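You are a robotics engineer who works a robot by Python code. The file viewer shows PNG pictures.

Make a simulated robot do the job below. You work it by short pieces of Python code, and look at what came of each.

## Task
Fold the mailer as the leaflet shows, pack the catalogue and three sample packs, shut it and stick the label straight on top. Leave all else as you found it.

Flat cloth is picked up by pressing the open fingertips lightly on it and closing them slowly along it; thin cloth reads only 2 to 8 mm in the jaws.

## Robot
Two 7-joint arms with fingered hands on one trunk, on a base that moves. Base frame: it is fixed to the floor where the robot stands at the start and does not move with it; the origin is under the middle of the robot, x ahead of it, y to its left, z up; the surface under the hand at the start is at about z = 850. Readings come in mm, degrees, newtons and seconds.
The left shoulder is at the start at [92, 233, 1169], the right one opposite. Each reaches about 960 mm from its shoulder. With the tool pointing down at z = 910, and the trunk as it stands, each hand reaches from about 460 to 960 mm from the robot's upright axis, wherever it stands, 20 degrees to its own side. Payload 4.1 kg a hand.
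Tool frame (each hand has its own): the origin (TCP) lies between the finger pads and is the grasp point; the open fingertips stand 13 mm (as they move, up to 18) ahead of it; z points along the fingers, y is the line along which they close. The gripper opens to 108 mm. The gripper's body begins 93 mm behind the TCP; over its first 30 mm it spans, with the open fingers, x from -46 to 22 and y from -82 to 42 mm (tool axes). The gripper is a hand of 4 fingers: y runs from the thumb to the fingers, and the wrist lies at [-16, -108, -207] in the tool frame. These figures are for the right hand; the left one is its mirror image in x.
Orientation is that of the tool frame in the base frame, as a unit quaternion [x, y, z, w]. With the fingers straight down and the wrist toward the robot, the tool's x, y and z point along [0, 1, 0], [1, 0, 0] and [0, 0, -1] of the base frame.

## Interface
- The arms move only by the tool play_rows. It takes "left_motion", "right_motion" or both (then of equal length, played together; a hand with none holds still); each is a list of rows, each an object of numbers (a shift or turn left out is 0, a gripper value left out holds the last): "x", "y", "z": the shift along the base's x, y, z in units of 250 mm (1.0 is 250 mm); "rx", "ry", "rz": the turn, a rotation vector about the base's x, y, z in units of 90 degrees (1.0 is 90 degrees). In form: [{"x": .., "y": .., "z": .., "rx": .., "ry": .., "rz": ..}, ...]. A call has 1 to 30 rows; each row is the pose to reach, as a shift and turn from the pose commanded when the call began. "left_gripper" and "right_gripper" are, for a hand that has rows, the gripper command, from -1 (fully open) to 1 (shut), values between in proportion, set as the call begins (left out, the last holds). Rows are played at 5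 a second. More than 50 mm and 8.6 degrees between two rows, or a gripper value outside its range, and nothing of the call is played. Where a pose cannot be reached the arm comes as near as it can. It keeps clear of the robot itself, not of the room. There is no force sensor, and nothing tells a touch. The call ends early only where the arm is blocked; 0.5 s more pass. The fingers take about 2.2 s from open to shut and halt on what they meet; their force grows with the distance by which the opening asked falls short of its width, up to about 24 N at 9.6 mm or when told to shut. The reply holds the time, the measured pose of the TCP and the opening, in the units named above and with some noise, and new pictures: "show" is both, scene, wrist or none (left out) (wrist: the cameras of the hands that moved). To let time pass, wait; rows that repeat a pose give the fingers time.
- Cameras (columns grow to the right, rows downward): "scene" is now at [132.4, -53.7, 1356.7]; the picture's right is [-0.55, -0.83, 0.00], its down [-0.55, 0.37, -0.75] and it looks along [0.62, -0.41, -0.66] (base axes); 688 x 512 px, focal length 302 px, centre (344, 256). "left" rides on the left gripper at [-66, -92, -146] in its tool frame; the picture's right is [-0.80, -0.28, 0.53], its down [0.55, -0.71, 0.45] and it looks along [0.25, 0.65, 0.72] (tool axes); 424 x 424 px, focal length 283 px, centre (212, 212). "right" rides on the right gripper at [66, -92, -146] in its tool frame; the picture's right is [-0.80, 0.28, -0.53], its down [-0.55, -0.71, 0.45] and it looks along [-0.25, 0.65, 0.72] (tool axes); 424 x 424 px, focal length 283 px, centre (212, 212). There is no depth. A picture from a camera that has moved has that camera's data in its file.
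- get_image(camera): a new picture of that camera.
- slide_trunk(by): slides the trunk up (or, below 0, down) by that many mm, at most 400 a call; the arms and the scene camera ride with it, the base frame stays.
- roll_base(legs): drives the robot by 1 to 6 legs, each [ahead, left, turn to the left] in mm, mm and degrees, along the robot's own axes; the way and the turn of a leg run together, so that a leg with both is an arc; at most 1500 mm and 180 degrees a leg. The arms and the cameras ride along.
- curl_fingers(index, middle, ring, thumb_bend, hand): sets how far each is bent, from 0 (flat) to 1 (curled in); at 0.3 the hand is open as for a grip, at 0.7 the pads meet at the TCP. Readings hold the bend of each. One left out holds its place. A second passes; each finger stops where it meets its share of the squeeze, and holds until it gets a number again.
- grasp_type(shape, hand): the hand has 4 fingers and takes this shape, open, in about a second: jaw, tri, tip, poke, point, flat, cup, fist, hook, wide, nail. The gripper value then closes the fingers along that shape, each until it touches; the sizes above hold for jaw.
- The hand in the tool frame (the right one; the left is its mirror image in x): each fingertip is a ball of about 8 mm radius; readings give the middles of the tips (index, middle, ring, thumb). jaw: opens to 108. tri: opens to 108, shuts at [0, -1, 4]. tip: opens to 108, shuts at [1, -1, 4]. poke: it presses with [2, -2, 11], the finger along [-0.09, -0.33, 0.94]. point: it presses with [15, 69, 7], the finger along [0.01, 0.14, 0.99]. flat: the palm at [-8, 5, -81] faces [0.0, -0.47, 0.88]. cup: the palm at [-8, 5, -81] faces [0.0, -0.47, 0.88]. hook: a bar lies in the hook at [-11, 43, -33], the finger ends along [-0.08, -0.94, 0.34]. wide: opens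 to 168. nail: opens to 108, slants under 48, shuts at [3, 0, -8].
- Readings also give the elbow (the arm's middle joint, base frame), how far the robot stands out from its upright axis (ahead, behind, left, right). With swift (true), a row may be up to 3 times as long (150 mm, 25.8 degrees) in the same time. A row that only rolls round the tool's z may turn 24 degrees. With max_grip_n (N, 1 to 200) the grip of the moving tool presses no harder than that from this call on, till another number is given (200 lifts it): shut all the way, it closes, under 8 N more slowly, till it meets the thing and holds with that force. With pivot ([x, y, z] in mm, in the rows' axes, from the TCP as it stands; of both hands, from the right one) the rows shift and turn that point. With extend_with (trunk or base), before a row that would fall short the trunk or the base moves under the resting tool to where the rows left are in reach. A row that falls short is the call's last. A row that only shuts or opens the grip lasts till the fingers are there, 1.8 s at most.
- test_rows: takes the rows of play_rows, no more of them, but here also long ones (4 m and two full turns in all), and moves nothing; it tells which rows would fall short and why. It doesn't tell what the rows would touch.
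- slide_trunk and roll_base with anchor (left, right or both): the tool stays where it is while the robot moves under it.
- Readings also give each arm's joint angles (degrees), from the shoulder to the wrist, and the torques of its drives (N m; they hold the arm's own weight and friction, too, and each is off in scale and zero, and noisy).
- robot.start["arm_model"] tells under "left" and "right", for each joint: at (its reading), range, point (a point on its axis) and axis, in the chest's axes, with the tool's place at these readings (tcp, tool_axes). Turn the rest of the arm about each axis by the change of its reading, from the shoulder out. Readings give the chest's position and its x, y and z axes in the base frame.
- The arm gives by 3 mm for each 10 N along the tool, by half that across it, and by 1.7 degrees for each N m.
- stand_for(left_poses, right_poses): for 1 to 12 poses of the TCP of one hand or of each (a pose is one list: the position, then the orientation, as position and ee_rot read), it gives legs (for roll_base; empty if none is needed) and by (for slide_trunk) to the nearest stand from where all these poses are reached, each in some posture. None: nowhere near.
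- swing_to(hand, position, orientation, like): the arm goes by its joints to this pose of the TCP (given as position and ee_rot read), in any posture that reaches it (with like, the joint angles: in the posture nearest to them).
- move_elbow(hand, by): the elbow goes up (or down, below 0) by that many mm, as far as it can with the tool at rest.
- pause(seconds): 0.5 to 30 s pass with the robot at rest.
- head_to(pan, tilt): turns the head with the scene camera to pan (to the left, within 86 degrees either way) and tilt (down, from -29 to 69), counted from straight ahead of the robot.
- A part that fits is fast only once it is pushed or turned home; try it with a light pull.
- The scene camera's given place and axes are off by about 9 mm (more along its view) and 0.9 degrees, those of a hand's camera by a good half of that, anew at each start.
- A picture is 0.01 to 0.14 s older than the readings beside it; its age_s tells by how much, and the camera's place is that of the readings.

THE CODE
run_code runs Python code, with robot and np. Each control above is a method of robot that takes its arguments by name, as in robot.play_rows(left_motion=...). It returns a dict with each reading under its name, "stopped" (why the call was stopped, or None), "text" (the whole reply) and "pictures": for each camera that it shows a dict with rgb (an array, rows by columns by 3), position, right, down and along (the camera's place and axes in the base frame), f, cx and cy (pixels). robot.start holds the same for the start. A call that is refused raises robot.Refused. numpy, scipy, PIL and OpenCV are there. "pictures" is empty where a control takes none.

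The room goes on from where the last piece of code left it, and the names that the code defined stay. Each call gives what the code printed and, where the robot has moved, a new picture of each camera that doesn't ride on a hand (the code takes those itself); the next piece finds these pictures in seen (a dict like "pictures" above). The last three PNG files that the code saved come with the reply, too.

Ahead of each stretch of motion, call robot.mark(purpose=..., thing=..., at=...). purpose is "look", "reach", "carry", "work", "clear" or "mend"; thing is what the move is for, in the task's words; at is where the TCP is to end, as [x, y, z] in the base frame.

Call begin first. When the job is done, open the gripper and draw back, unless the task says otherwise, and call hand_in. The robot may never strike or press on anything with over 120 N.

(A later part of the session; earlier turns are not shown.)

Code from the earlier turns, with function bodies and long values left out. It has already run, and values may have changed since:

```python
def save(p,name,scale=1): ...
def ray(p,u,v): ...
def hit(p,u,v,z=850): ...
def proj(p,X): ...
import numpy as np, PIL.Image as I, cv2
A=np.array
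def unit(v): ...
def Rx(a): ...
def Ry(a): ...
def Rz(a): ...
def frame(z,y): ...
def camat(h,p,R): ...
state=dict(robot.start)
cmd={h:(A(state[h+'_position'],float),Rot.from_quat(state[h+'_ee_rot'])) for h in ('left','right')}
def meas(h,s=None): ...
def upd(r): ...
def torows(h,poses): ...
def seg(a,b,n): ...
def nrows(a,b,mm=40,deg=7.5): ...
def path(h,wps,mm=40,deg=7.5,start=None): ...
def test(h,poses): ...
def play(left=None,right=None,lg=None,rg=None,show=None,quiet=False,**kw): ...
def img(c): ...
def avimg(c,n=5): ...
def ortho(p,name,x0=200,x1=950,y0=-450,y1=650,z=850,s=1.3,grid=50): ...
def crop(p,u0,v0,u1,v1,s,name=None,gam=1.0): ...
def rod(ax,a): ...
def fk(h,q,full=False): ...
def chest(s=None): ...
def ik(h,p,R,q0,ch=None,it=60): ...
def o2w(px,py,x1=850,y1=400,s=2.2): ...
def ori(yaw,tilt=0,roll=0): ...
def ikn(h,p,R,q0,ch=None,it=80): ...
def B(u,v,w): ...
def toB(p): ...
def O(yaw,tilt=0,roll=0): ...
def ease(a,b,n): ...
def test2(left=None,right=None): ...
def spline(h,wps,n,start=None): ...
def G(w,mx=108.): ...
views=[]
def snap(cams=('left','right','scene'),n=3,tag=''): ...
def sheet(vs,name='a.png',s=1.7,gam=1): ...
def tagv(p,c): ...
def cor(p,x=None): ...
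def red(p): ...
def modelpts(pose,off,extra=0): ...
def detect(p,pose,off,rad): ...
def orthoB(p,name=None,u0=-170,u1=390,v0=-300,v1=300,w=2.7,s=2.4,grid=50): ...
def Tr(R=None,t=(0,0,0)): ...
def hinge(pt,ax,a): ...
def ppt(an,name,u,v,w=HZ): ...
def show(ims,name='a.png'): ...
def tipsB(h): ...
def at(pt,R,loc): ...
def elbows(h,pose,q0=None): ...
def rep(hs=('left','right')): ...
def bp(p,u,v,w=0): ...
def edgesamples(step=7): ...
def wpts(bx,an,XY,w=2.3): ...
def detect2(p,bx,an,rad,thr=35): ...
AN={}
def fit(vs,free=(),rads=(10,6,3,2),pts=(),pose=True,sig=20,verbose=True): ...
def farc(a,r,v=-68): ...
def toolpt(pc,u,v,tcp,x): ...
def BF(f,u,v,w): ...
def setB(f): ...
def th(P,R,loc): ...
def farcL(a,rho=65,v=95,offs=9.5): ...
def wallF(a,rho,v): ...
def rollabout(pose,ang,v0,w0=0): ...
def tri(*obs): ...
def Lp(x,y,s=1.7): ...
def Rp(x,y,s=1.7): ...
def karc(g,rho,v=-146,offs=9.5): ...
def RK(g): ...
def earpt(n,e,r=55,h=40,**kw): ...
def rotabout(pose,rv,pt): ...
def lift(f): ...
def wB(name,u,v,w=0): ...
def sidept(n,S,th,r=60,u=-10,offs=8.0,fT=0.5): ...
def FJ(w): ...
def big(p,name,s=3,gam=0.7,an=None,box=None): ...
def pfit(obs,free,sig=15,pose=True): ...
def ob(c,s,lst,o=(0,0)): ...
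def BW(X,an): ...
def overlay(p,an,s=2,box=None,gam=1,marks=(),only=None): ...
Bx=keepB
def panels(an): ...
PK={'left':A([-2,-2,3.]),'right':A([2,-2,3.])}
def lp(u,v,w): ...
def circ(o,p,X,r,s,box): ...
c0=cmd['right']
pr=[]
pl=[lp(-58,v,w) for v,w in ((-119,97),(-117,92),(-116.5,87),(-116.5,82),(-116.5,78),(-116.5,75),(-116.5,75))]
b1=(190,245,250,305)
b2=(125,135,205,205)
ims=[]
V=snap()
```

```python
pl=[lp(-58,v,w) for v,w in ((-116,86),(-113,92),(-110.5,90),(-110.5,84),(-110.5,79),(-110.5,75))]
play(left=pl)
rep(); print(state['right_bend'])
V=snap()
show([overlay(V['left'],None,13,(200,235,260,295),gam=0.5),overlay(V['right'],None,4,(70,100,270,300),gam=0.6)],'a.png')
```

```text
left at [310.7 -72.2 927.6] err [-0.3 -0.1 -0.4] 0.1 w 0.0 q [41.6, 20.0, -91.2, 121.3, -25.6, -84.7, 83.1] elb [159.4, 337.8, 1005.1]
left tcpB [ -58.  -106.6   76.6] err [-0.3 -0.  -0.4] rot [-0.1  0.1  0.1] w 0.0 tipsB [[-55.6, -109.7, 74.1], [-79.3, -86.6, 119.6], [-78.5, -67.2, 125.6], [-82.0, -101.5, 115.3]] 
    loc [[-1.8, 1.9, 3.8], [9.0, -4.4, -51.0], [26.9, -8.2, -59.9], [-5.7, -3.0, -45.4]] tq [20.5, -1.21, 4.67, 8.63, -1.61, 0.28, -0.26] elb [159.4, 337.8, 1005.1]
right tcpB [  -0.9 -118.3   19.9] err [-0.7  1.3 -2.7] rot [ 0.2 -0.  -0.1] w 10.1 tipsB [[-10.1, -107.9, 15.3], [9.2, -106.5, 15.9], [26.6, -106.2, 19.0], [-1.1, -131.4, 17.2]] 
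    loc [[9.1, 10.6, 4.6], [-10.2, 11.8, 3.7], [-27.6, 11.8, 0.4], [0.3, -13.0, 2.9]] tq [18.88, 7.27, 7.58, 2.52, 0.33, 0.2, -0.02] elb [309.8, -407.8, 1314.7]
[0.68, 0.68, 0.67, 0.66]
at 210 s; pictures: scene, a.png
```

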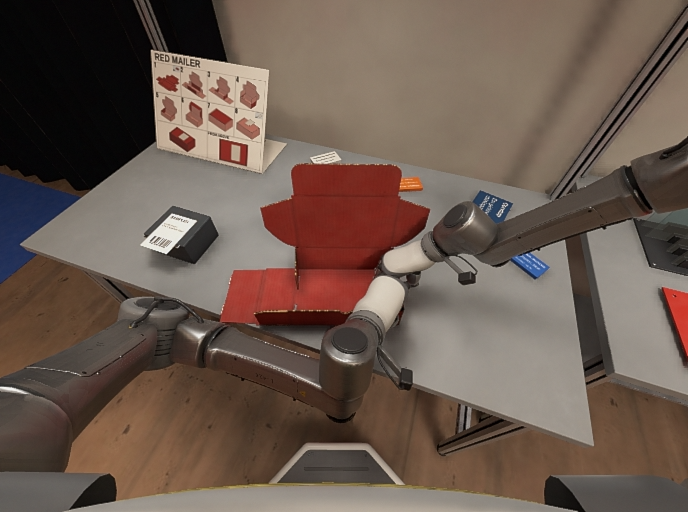

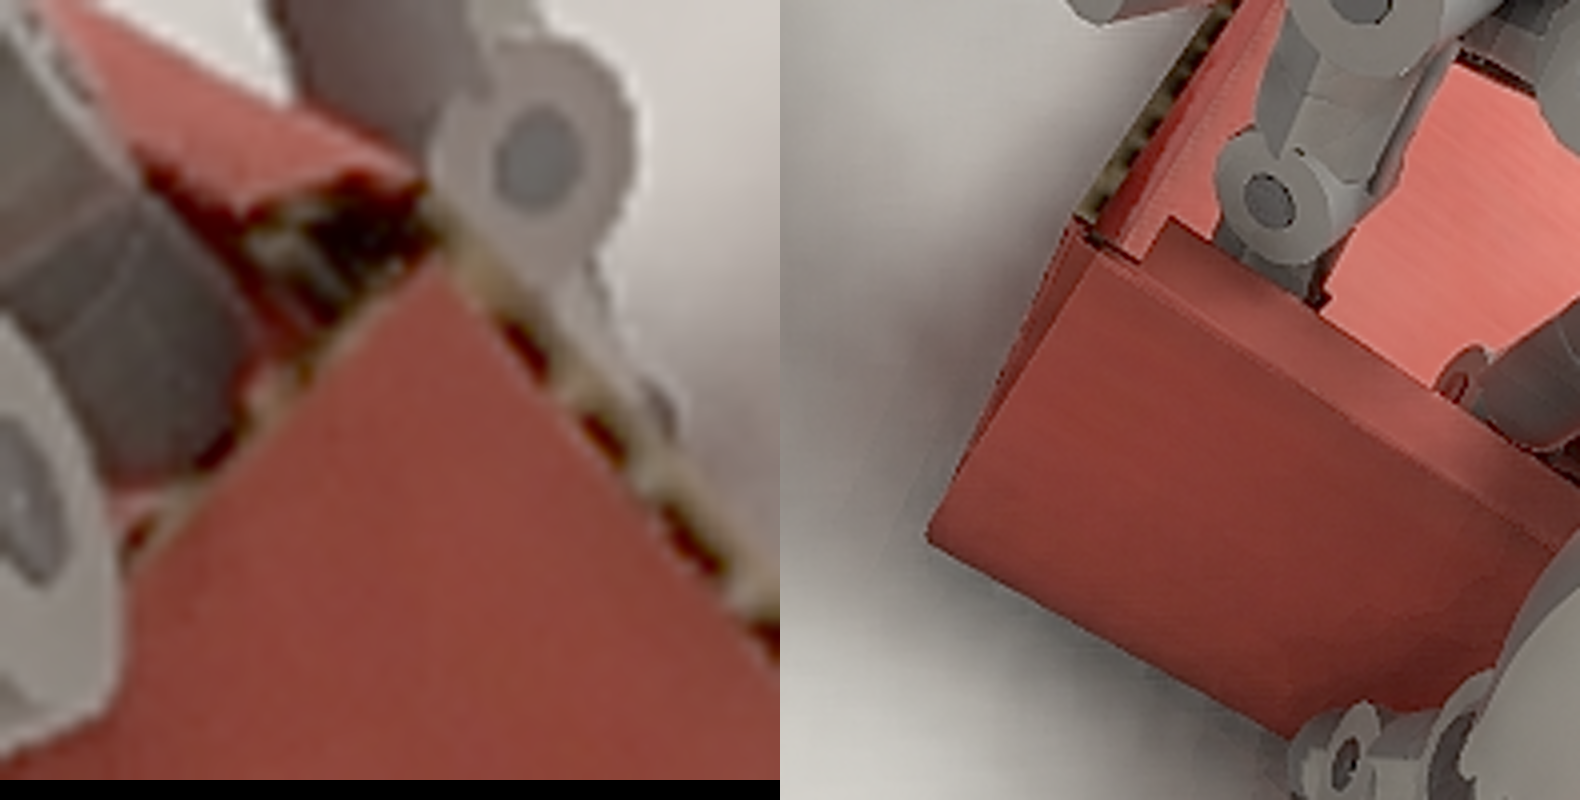

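```python
robot.mark(purpose='work',thing='right wall: test that the tabs hold',at=B(-1,-113,24).round().tolist())
c0=cmd['right']; dv=Rz(Bx['yaw']).apply([0,1,0])
play(left=[lp(-58,-108,85),lp(-58,-110,97),lp(-58,-114,104)],right=[(c0[0]+dv*k+[0,0,k*0.5],c0[1]) for k in (2,4,6,6,6)],rg=G(28),max_grip_n=200)
rep(); print(state['right_bend'])
V=snap()
show([overlay(V['left'],None,8,(190,240,290,340),gam=0.5),overlay(V['right'],None,4,(70,100,270,300),gam=0.6)],'a.png')
```

```text
left at [310.8 -76.8 956.4] err [-0.5 -1.2 -0.6] 0.1 w 0.0 q [43.7, 18.8, -89.3, 124.4, -22.7, -88.4, 80.8] elb [164.4, 331.1, 1011.9]
right at [370.6 -73.8 872.9] err [ 1.7  0.6 -3.7] 0.3 w 29.6 q [85.8, 54.5, -128.3, 105.6, -14.7, 11.4, 80.1] elb [314.8, -405.2, 1317.1]
left tcpB [ -58.3 -111.2  105.4] err [-0.6 -1.1 -0.6] rot [-0.1  0.1  0.1] w 0.0 tipsB [[-59.1, -114.1, 101.9], [-79.6, -91.2, 148.4], [-78.7, -71.7, 154.4], [-82.3, -106.1, 144.1]] 
    loc [[-2.9, -1.2, 3.3], [9.0, -4.4, -51.0], [26.9, -8.2, -59.9], [-5.7, -3.0, -45.4]] tq [20.81, -0.98, 5.58, 8.74, -1.63, 0.27, -0.27] elb [164.4, 331.1, 1011.9]
right tcpB [   1.6 -113.2   21.9] err [ 1.7  0.4 -3.7] rot [ 0.2 -0.  -0.1] w 29.6 tipsB [[-8.0, -92.5, 17.9], [11.1, -92.3, 17.2], [28.2, -90.8, 21.4], [3.1, -136.3, 18.8]] 
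    loc [[9.3, 20.9, 3.8], [-9.8, 20.9, 4.3], [-26.9, 22.1, -0.1], [-1.3, -23.1, 3.4]] tq [19.49, 8.55, 7.05, 2.32, 0.28, -0.05, 0.0] elb [314.8, -405.2, 1317.1]
[0.61, 0.6, 0.6, 0.58]
at 211 s; pictures: scene, a.png
```

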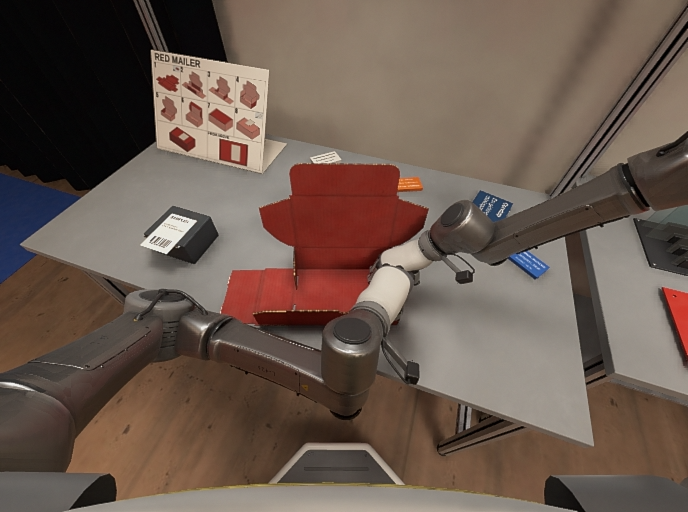

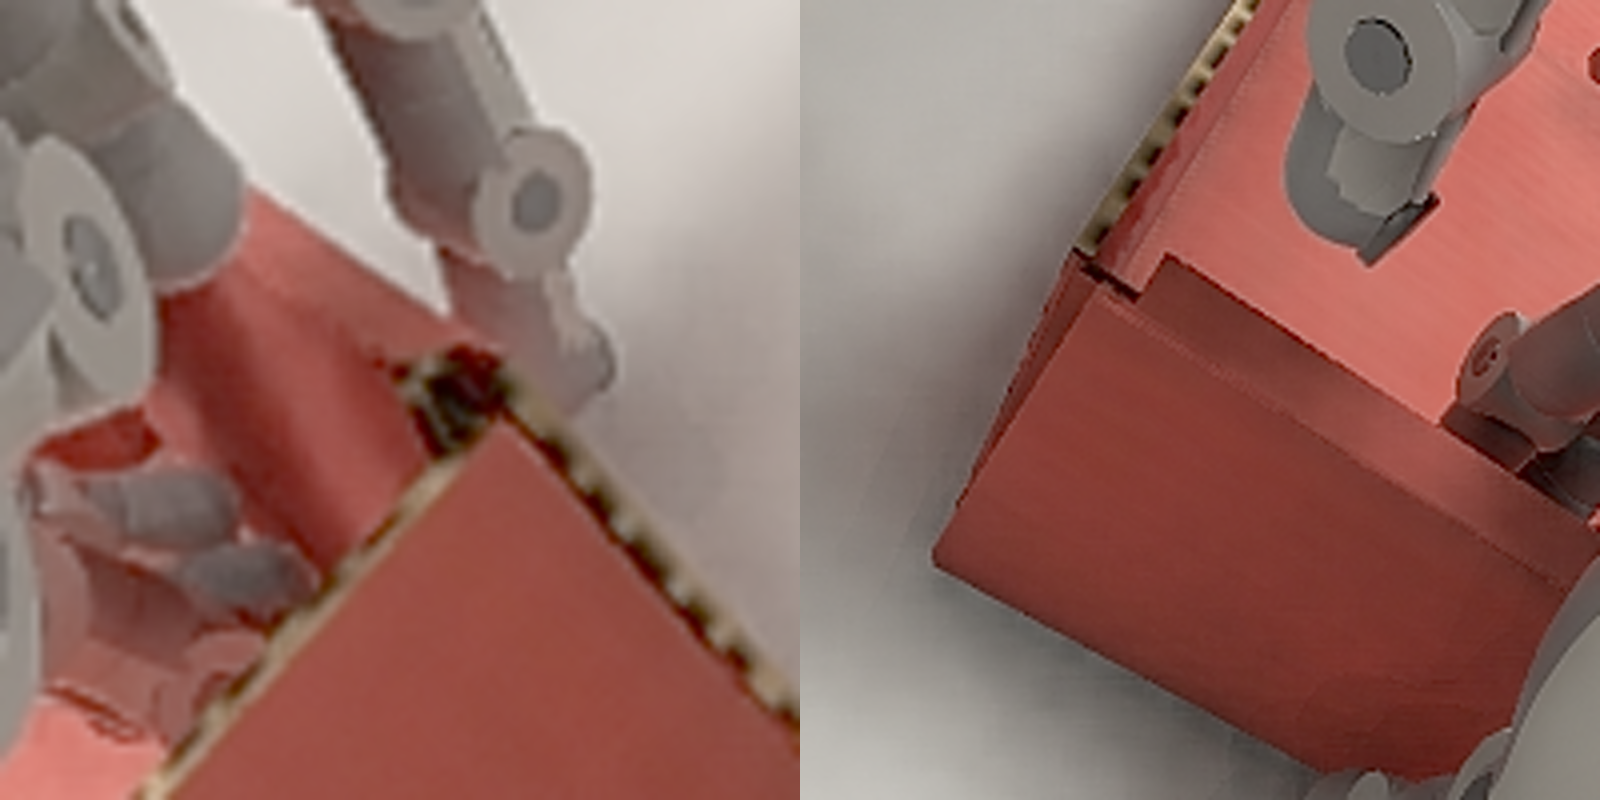

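```python
show([overlay(views[i],None,2,gam=0.6) for i in (110,113)],'a.png')
show([overlay(views[i],None,2,gam=0.6) for i in (116,125)],'b.png')
show([overlay(views[i],None,2,gam=0.6) for i in (101,107)],'c.png')
```

```text
at 211 s; pictures: a.png, b.png, c.png
```

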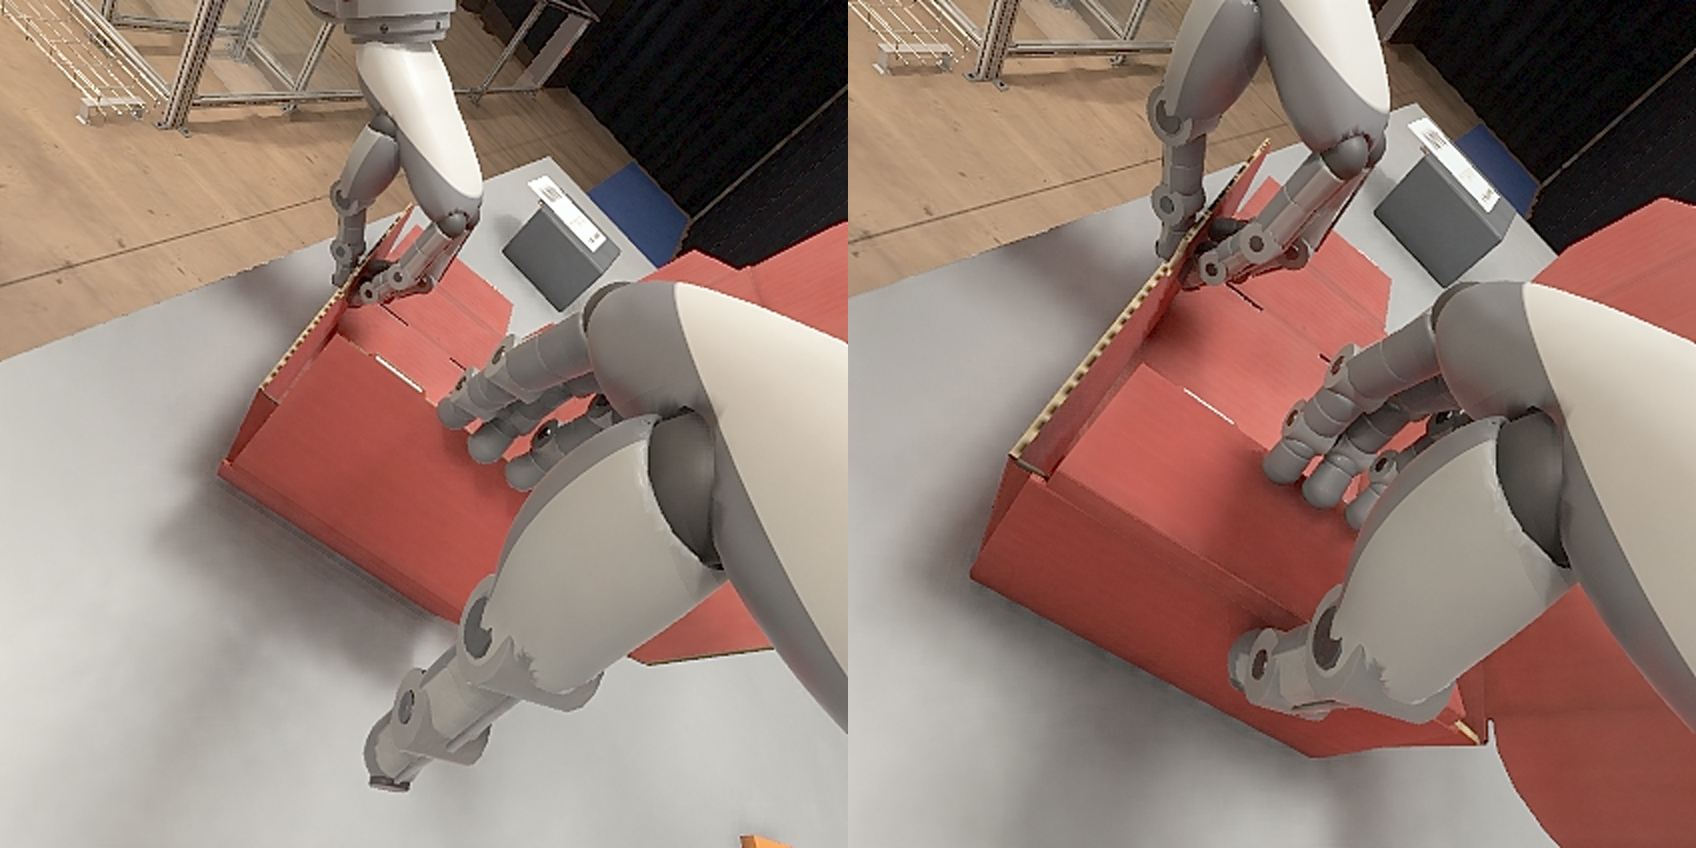

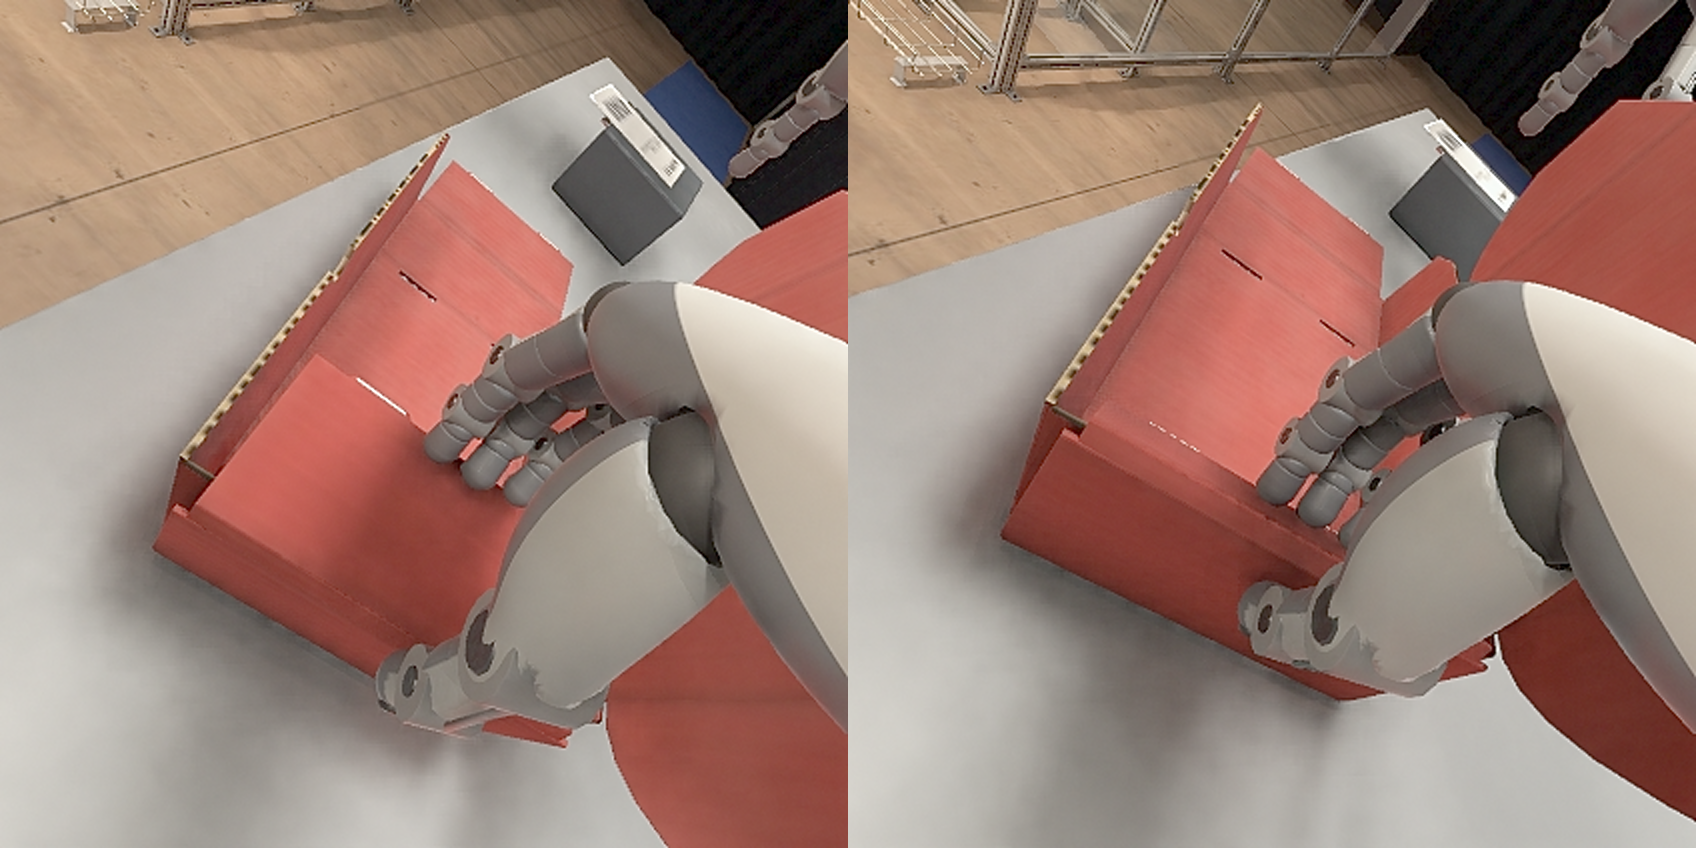

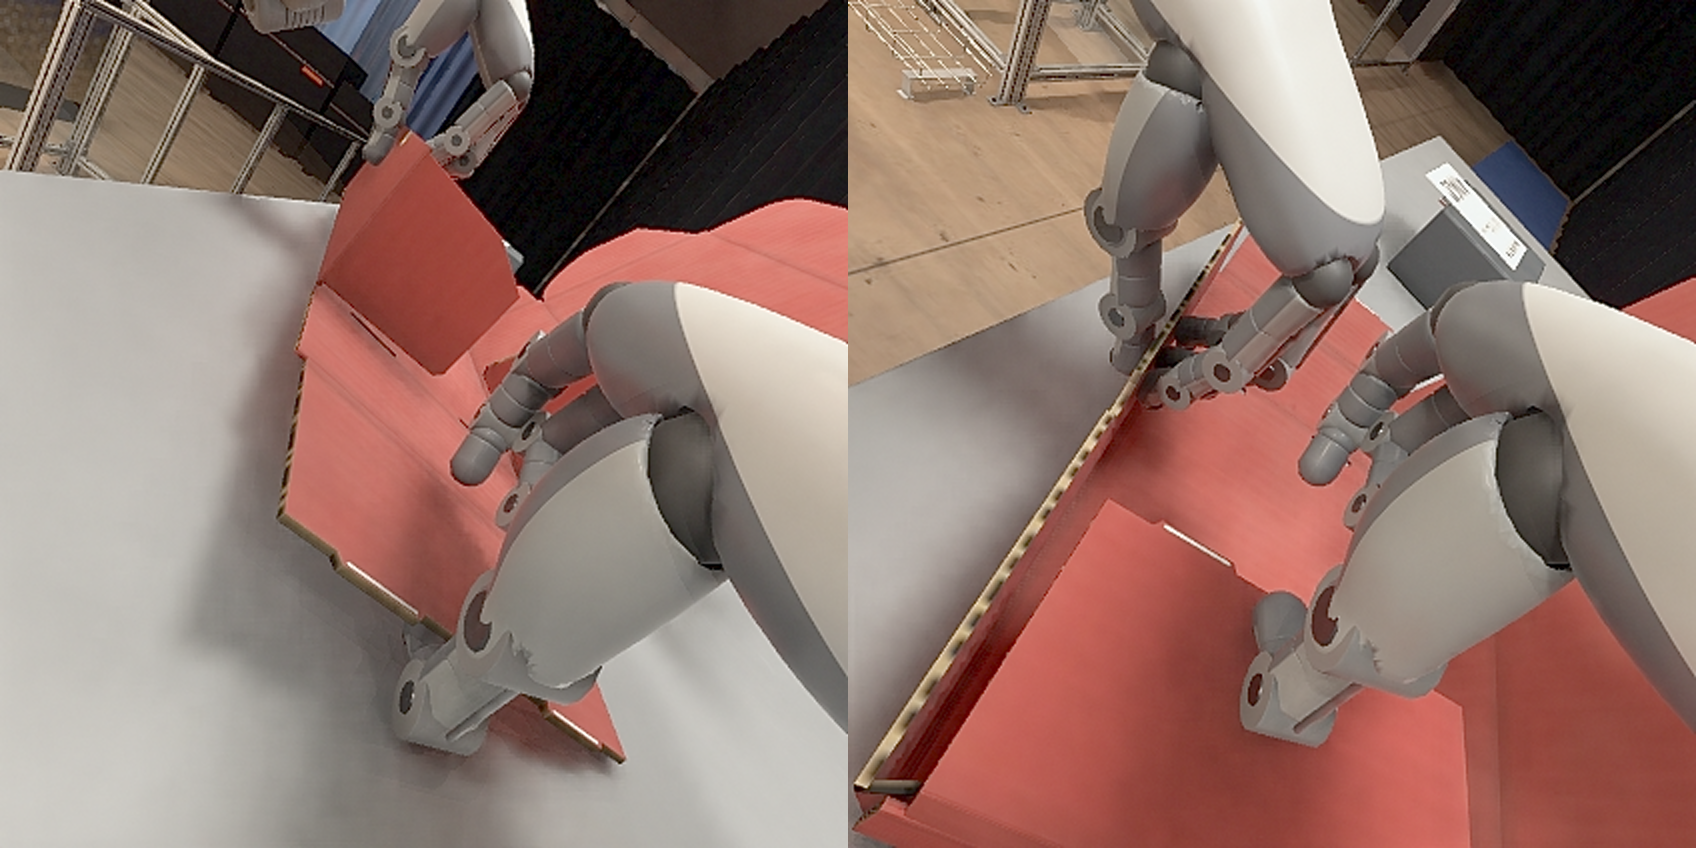

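```python
show([overlay(views[101],None,12,(150,265,225,325),gam=0.7),overlay(views[107],None,12,(145,250,205,300),gam=0.7)],'a.png')
show([overlay(views[107],None,10,(0,370,55,424),gam=0.6),overlay(views[113],None,10,(70,210,125,265),gam=0.6),overlay(views[125],None,10,(90,185,145,240),gam=0.6)],'b.png')
```

```text
at 211 s; pictures: a.png, b.png
```

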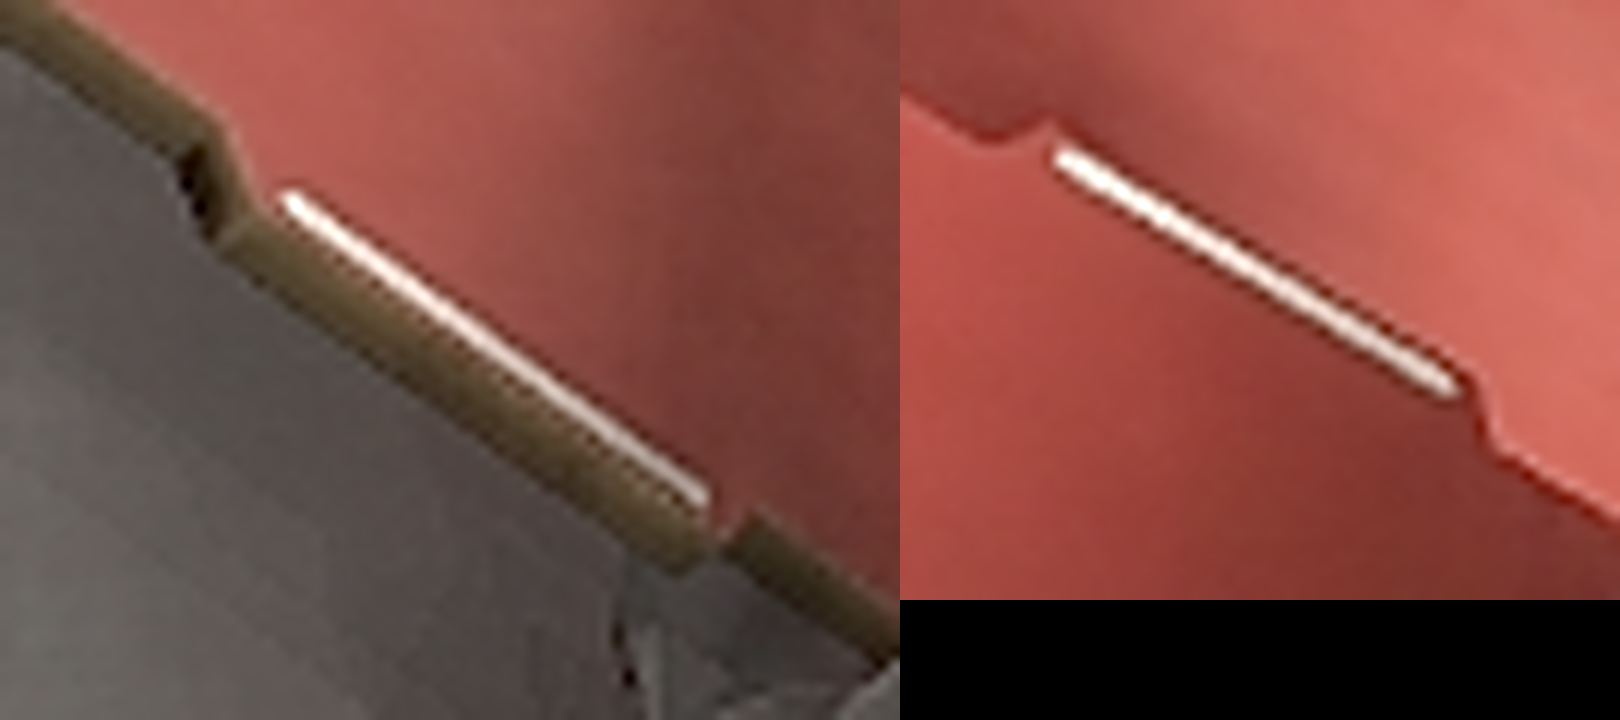

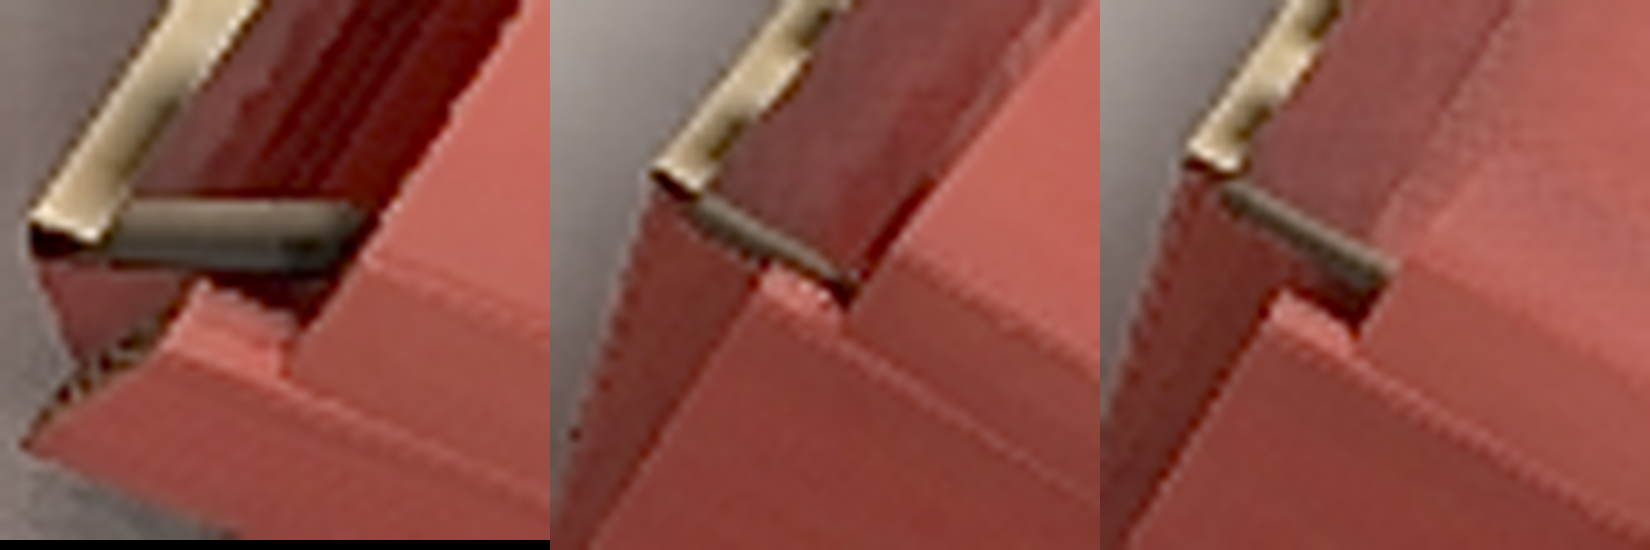

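```python
big(V['scene'],'s.png',5,0.8,None,(200,150,460,360))
big(V['right'],'r.png',3,0.6); big(V['left'],'l.png',3,0.6)
```

```text
at 211 s; pictures: s.png, r.png, l.png
```

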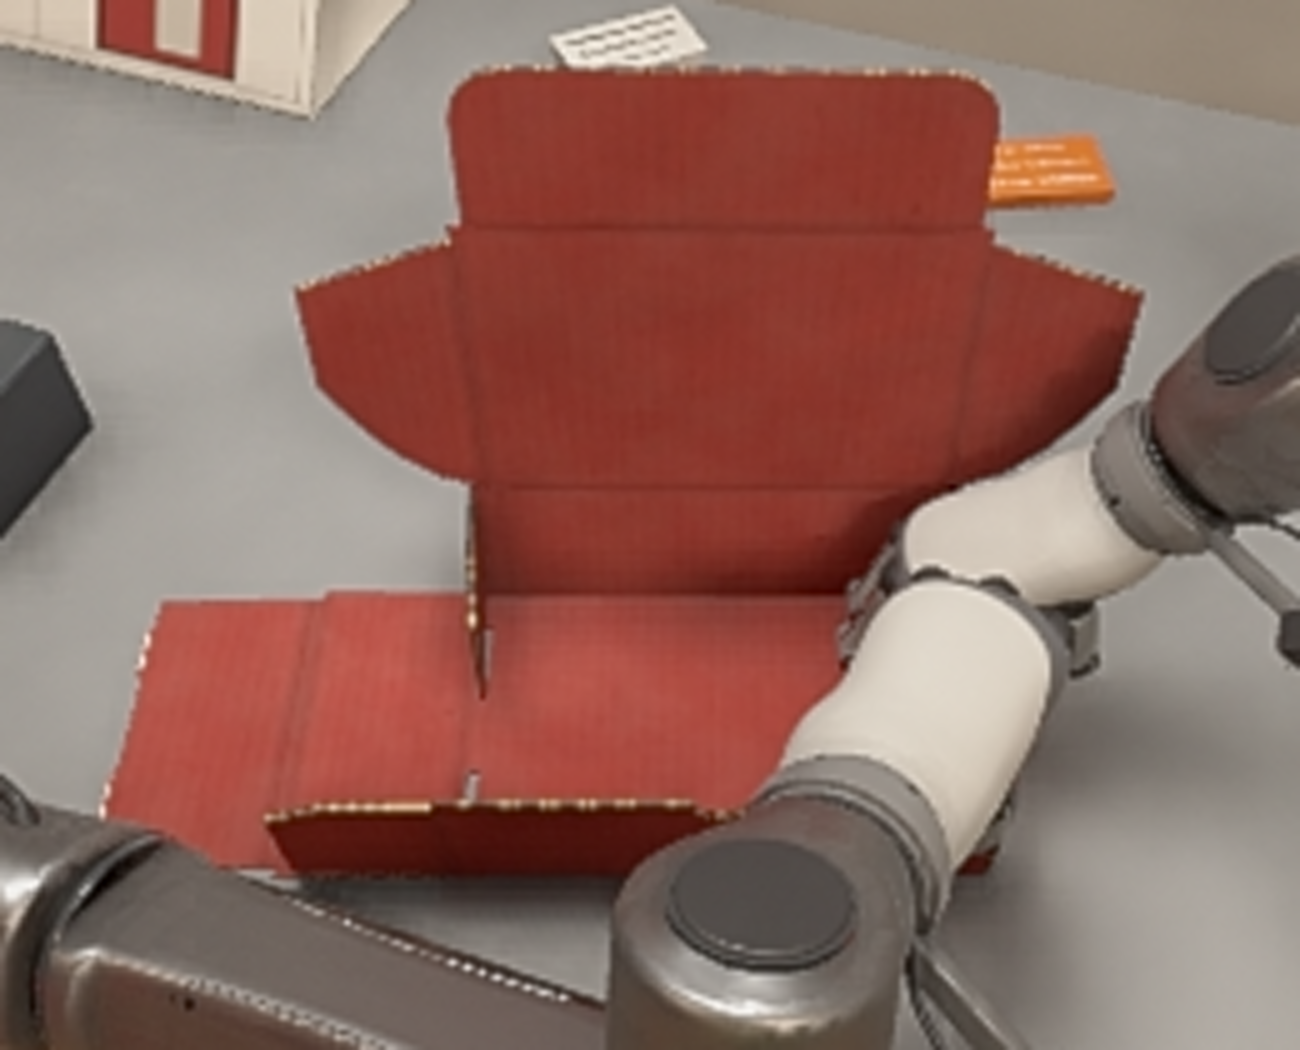

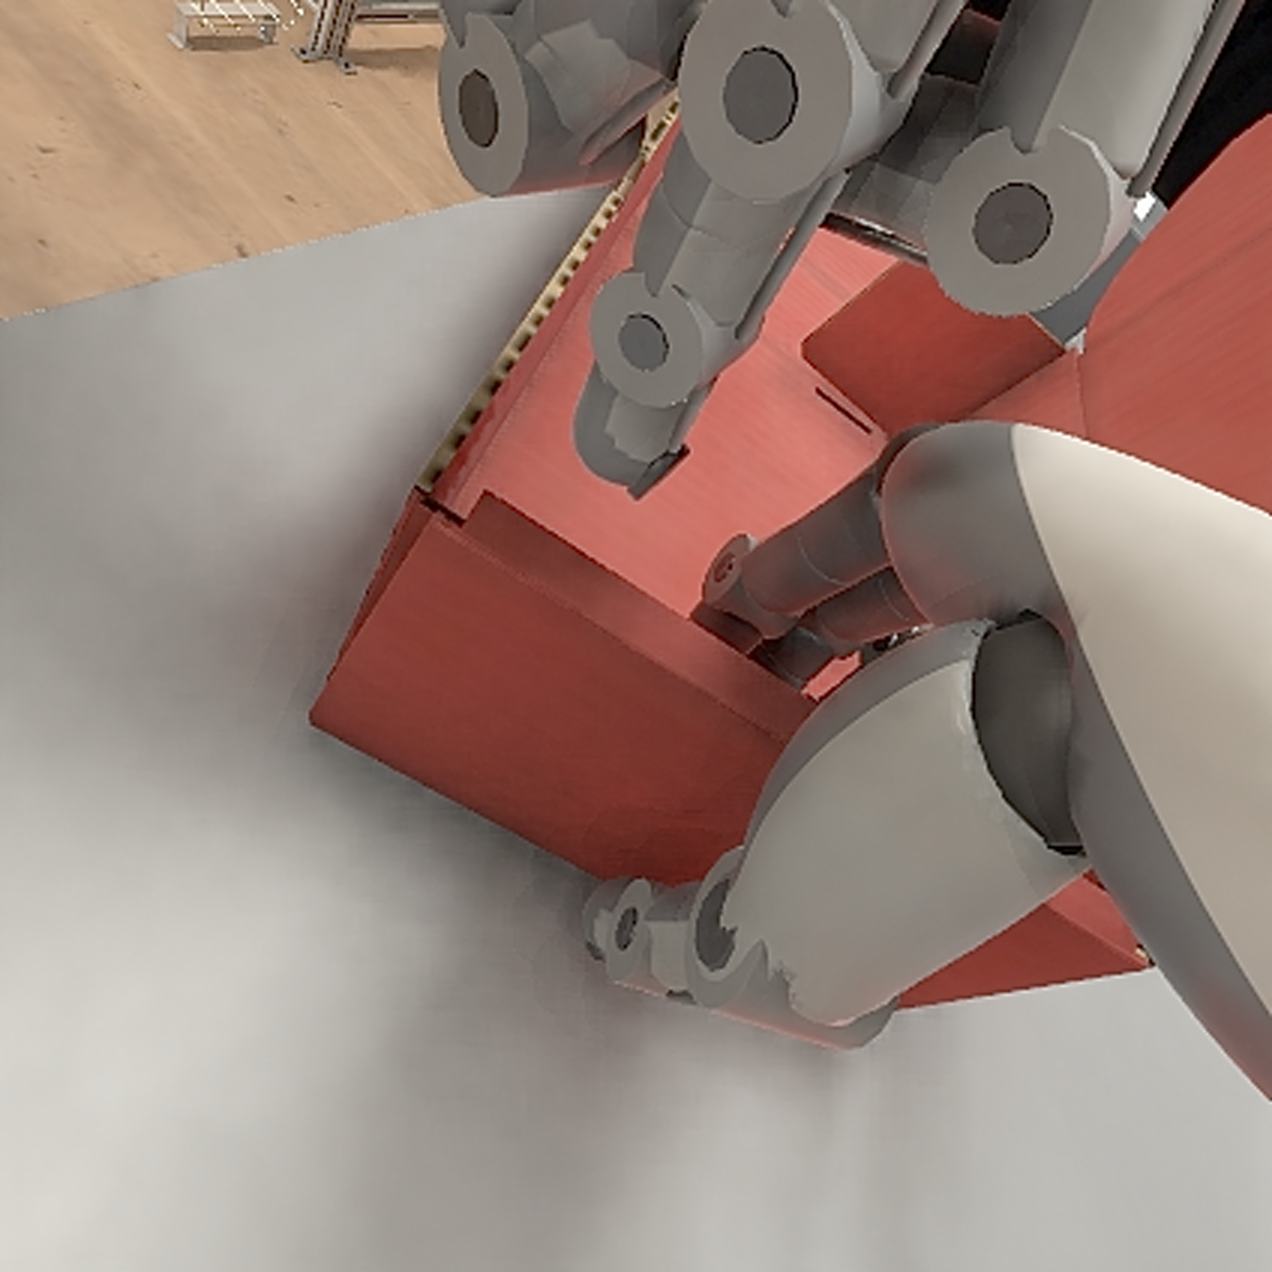

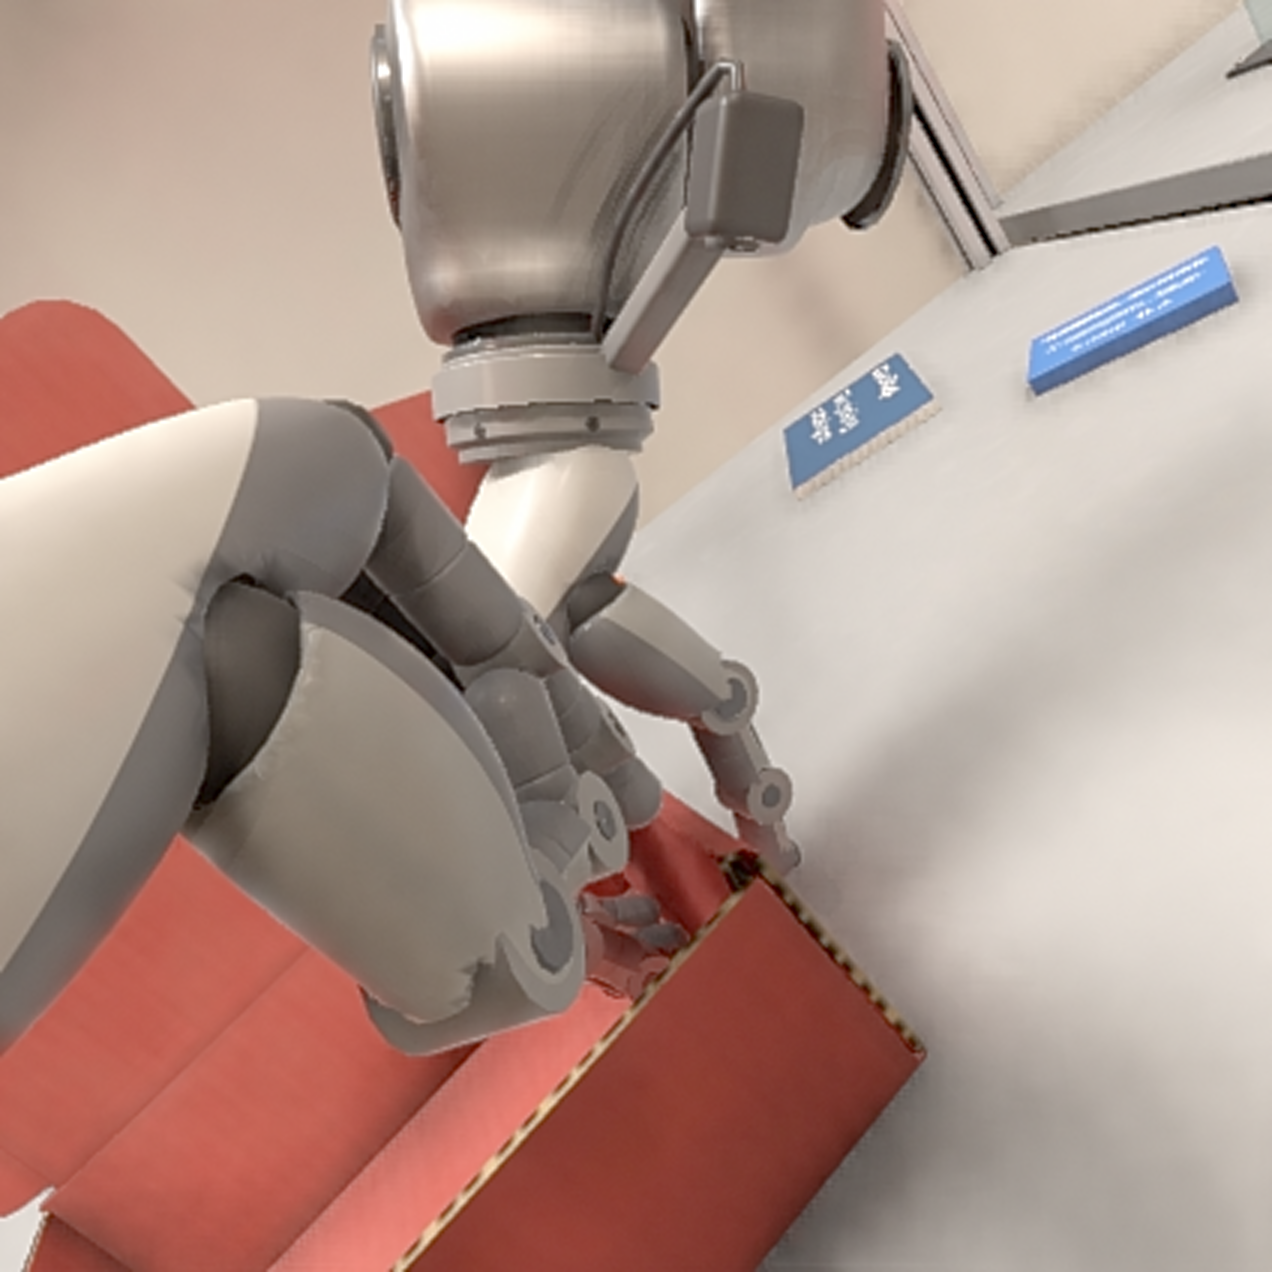

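```python
AN.update(TR=55,IR=112,SR=90,dz=0.5,rx=0,ry=0,K=84,lid=1)
obs=ob('right',3,[('base',(24,113.5),(816,388)),('base',(56,113.5),(870,432)),('base',(-77,-120.5),(311,720)),('SR',(-77,-196.5),(434,516)),('IR',(-70.5,-203.5),(484,493)),('F',(-152.8,-117.5),(422,491)),('eKL',(83,189.5),(805,342)),('K',(152.5,117.5),(1070,352)),('SR',(77,-196.5),(1147,965))])
obs+=ob('scene',5,[('IL',(70.5,278.5),(163,603)),('lid',(301,109.5),(447,228)),('lid',(301,-109.5),(993,229)),('WL',(271,177),(296,291)),('eFL',(-135.5,189.5),(267,820)),('K',(152.5,117.5),(471,486)),('eKL',(83,189.5),(483,697)),('base',(-77,-120.5),(992,873))],(200,150))
obs+=ob('left',3,[('base',(-77,-120.5),(924,1055)),('IR',(-70.5,-203.5),(722,858)),('F',(-152.8,-117.5),(760,876)),('K',(152.5,117.5),(45,1208))])
pfit(obs,['F','K','lid','WL','SR','TR','eFL','eKL','dz'],sig=20)
for r_ in (40,50,60,70): print(r_,ppt(AN,'eKL',147.5-max(0,r_-47.5)*0.5,117.5+r_).round(1))
big(V['right'],'r.png',3,0.6,AN)
```

```text
box [357.0, 38.6, 7.5] {'F': 87.1, 'K': 82.8, 'lid': 1.3, 'WL': 2.7, 'SR': 90.1, 'TR': 51.3, 'eFL': 1.3, 'eKL': 96.5, 'dz': -0.4} res [0.2, 1.0, 1.9, 0.5, 5.4, 0.1, 0.7, 4.3, 0.2, 0.9, 1.1, 0.6, 0.0, 0.5, 0.7, 1.1, 1.2, 2.3, 1.3, 0.6, 0.2]
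40 [ 45.8 113.   77.3]
50 [ 35.7 111.8  77.3]
60 [ 25.3 110.7  73.6]
70 [ 14.8 109.6  69.9]
at 211 s; pictures: r.png
```

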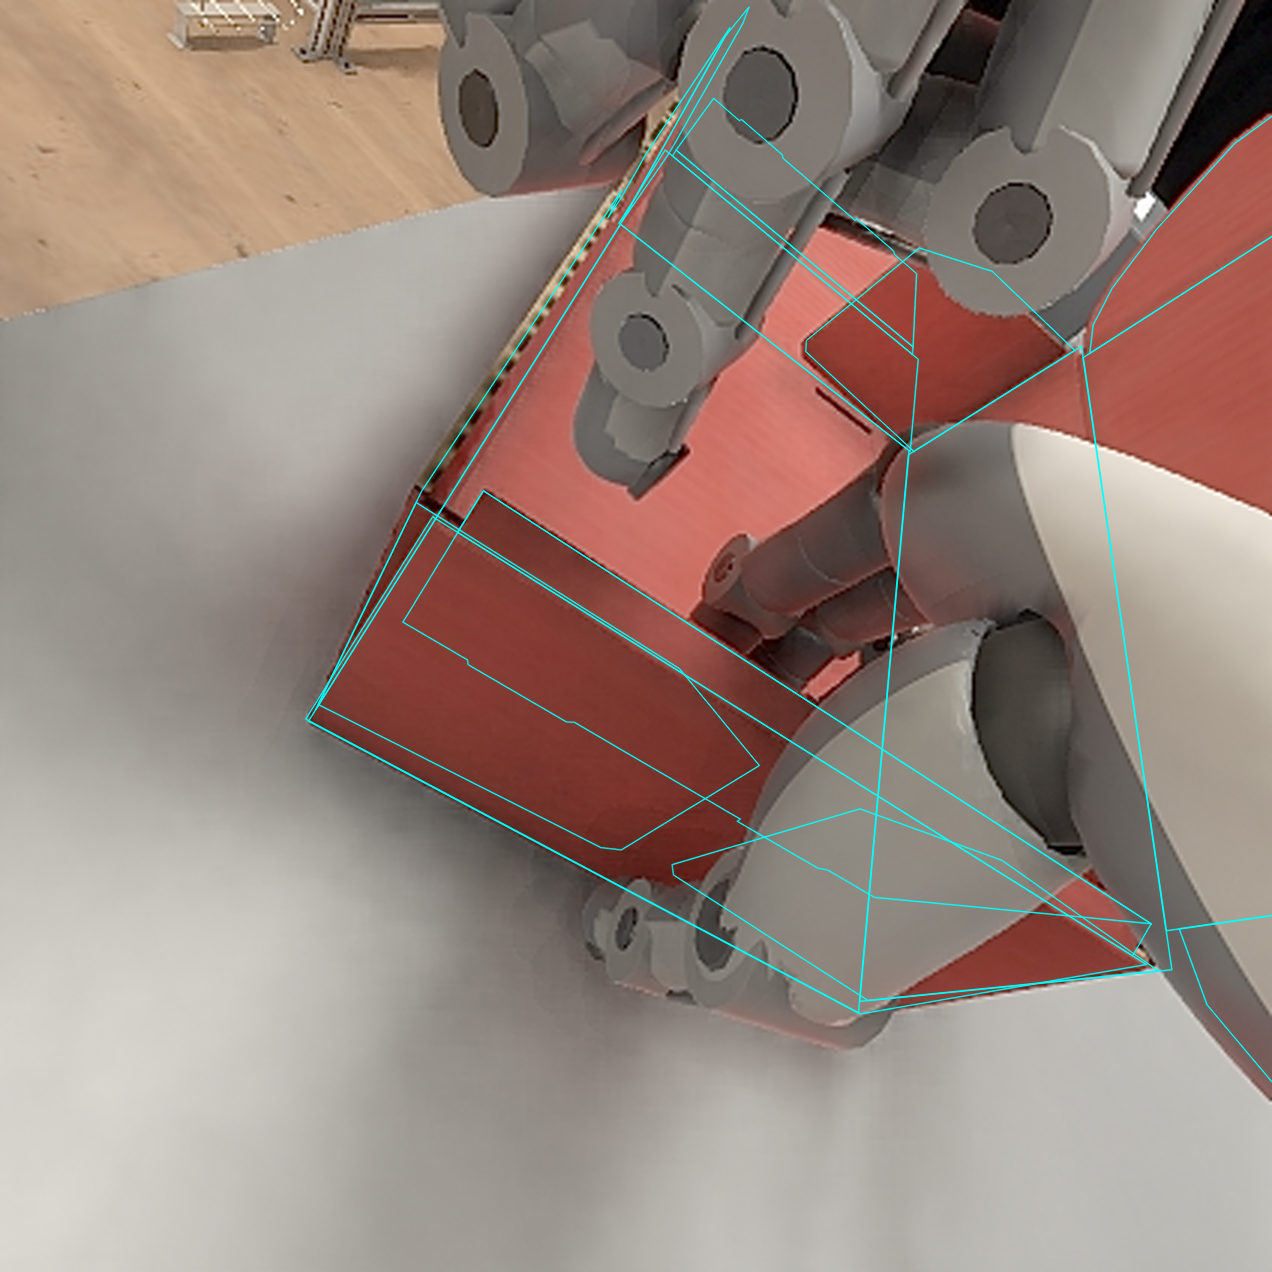

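```python
for ro in (-15,15): print(ro, toB(B(0,0,0)+O(-70,18,ro).apply([0,0,-100])).round())
LQ=min((O(-70,18,ro) for ro in (-14,14)),key=lambda R:toB(B(0,0,0)+R.apply([0,0,-100]))[0])
PK['left']=A([-2.7,0.5,3.2])
tgt=at((32,111.6,96),LQ,PK['left'])
ps=spline('left',[(B(-55,-75,122),O(-38,25)),(B(-25,20,128),O(-55,20)),at((22,100,112),LQ,PK['left']),tgt],11)
print(test('left',ps))
q=A(state['left_joint angles'],float); c,C=chest()
for p in ps[::2]:
    q,er=ik('left',p[0],p[1],q); print(toB(p[0]).round(),q.round(),round(er,1),(c+C@fk('left',q,True)[2][3]).round())
```

```text
-15 [14. 37. 92.]
15 [-35.  19.  92.]
every row is in reach
left fingertips at the last pose, as now bent (base frame): [[373.0, 154.0, 946.0], [362.0, 171.0, 998.0], [372.0, 185.0, 1009.0], [352.0, 162.0, 989.0]]
[-59. -98. 112.] [ 45.  22. -88. 127. -19. -85.  80.] 0.0 [ 174.  351. 1023.]
[-53. -67. 124.] [ 48.  32. -87. 133. -12. -74.  76.] 0.1 [ 178.  409. 1061.]
[-38. -13. 127.] [ 51.  47. -85. 136.  -3. -56.  72.] 0.0 [ 160.  486. 1121.]
[-12.  48. 130.] [ 55.  59. -87. 134.   3. -37.  64.] 0.0 [ 132.  540. 1186.]
[ 15.  92. 123.] [ 57.  65. -89. 130.   3. -27.  56.] 0.0 [ 113.  561. 1217.]
[ 33. 114.  99.] [ 54.  66. -89. 125.   1. -21.  53.] 0.0 [ 103.  565. 1211.]
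at 211 s; pictures: scene
```

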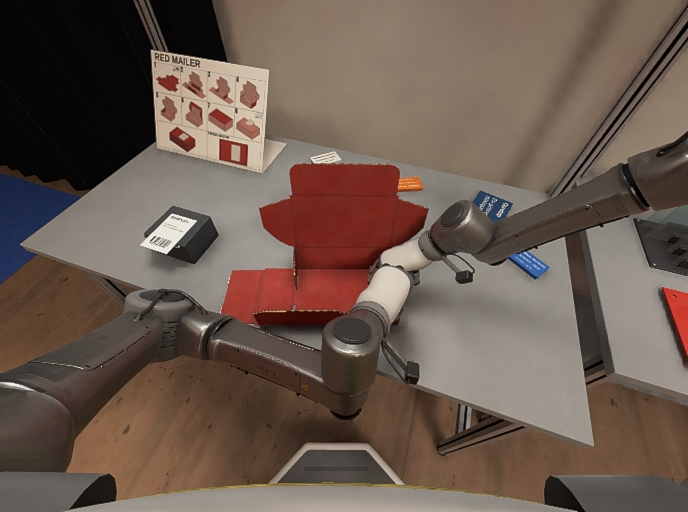

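```python
robot.mark(purpose='reach',thing='back-left ear, to set the back wall upright',at=tgt[0].round().tolist())
play(left=ps); rep()
V=snap()
X=B(*tipsB('left')[0]); E=B(32,111.6,76.3)
show([overlay(V['left'],AN,4,(130,200,330,400),gam=0.6,only=['eKL','K'],marks=[X,E]),overlay(V['right'],AN,6,(250,30,380,160),gam=0.6,only=['eKL','K'],marks=[X,E])],'a.png')
```

```text
left at [373.6 154.7 951.1] err [-1.4 -1.   0.7] 0.2 w 0.0 q [53.9, 66.4, -88.5, 125.8, 0.6, -21.3, 53.0] elb [100.7, 565.7, 1211.5]
left tcpB [ 31.6 113.  100.1] err [-1.5 -0.8  0.7] rot [-0.2 -0.1 -0.1] w 0.0 tipsB [[29.8, 112.2, 96.0], [21.3, 130.9, 147.8], [33.0, 143.2, 158.9], [10.6, 122.6, 139.7]] 
    loc [[-2.9, -1.2, 3.3], [9.0, -4.4, -51.0], [26.9, -8.2, -59.9], [-5.7, -3.0, -45.4]] tq [25.42, 7.61, 6.9, 6.91, -0.81, 0.32, -0.24] elb [100.7, 565.7, 1211.5]
right tcpB [  -2.  -112.1   23.3] err [ 0.9  1.5 -2.3] rot [ 0.2 -0.  -0.1] w 29.3 tipsB [[-10.6, -90.9, 19.3], [9.2, -90.8, 19.4], [25.7, -91.0, 22.8], [-1.6, -135.2, 20.2]] 
    loc [[9.3, 20.9, 3.8], [-10.5, 21.7, 3.5], [-26.9, 22.1, -0.1], [-1.3, -23.1, 3.4]] tq [20.01, 8.05, 6.84, 2.19, 0.24, 0.02, -0.06] elb [315.4, -406.4, 1318.2]
at 214 s; pictures: scene, a.png
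```

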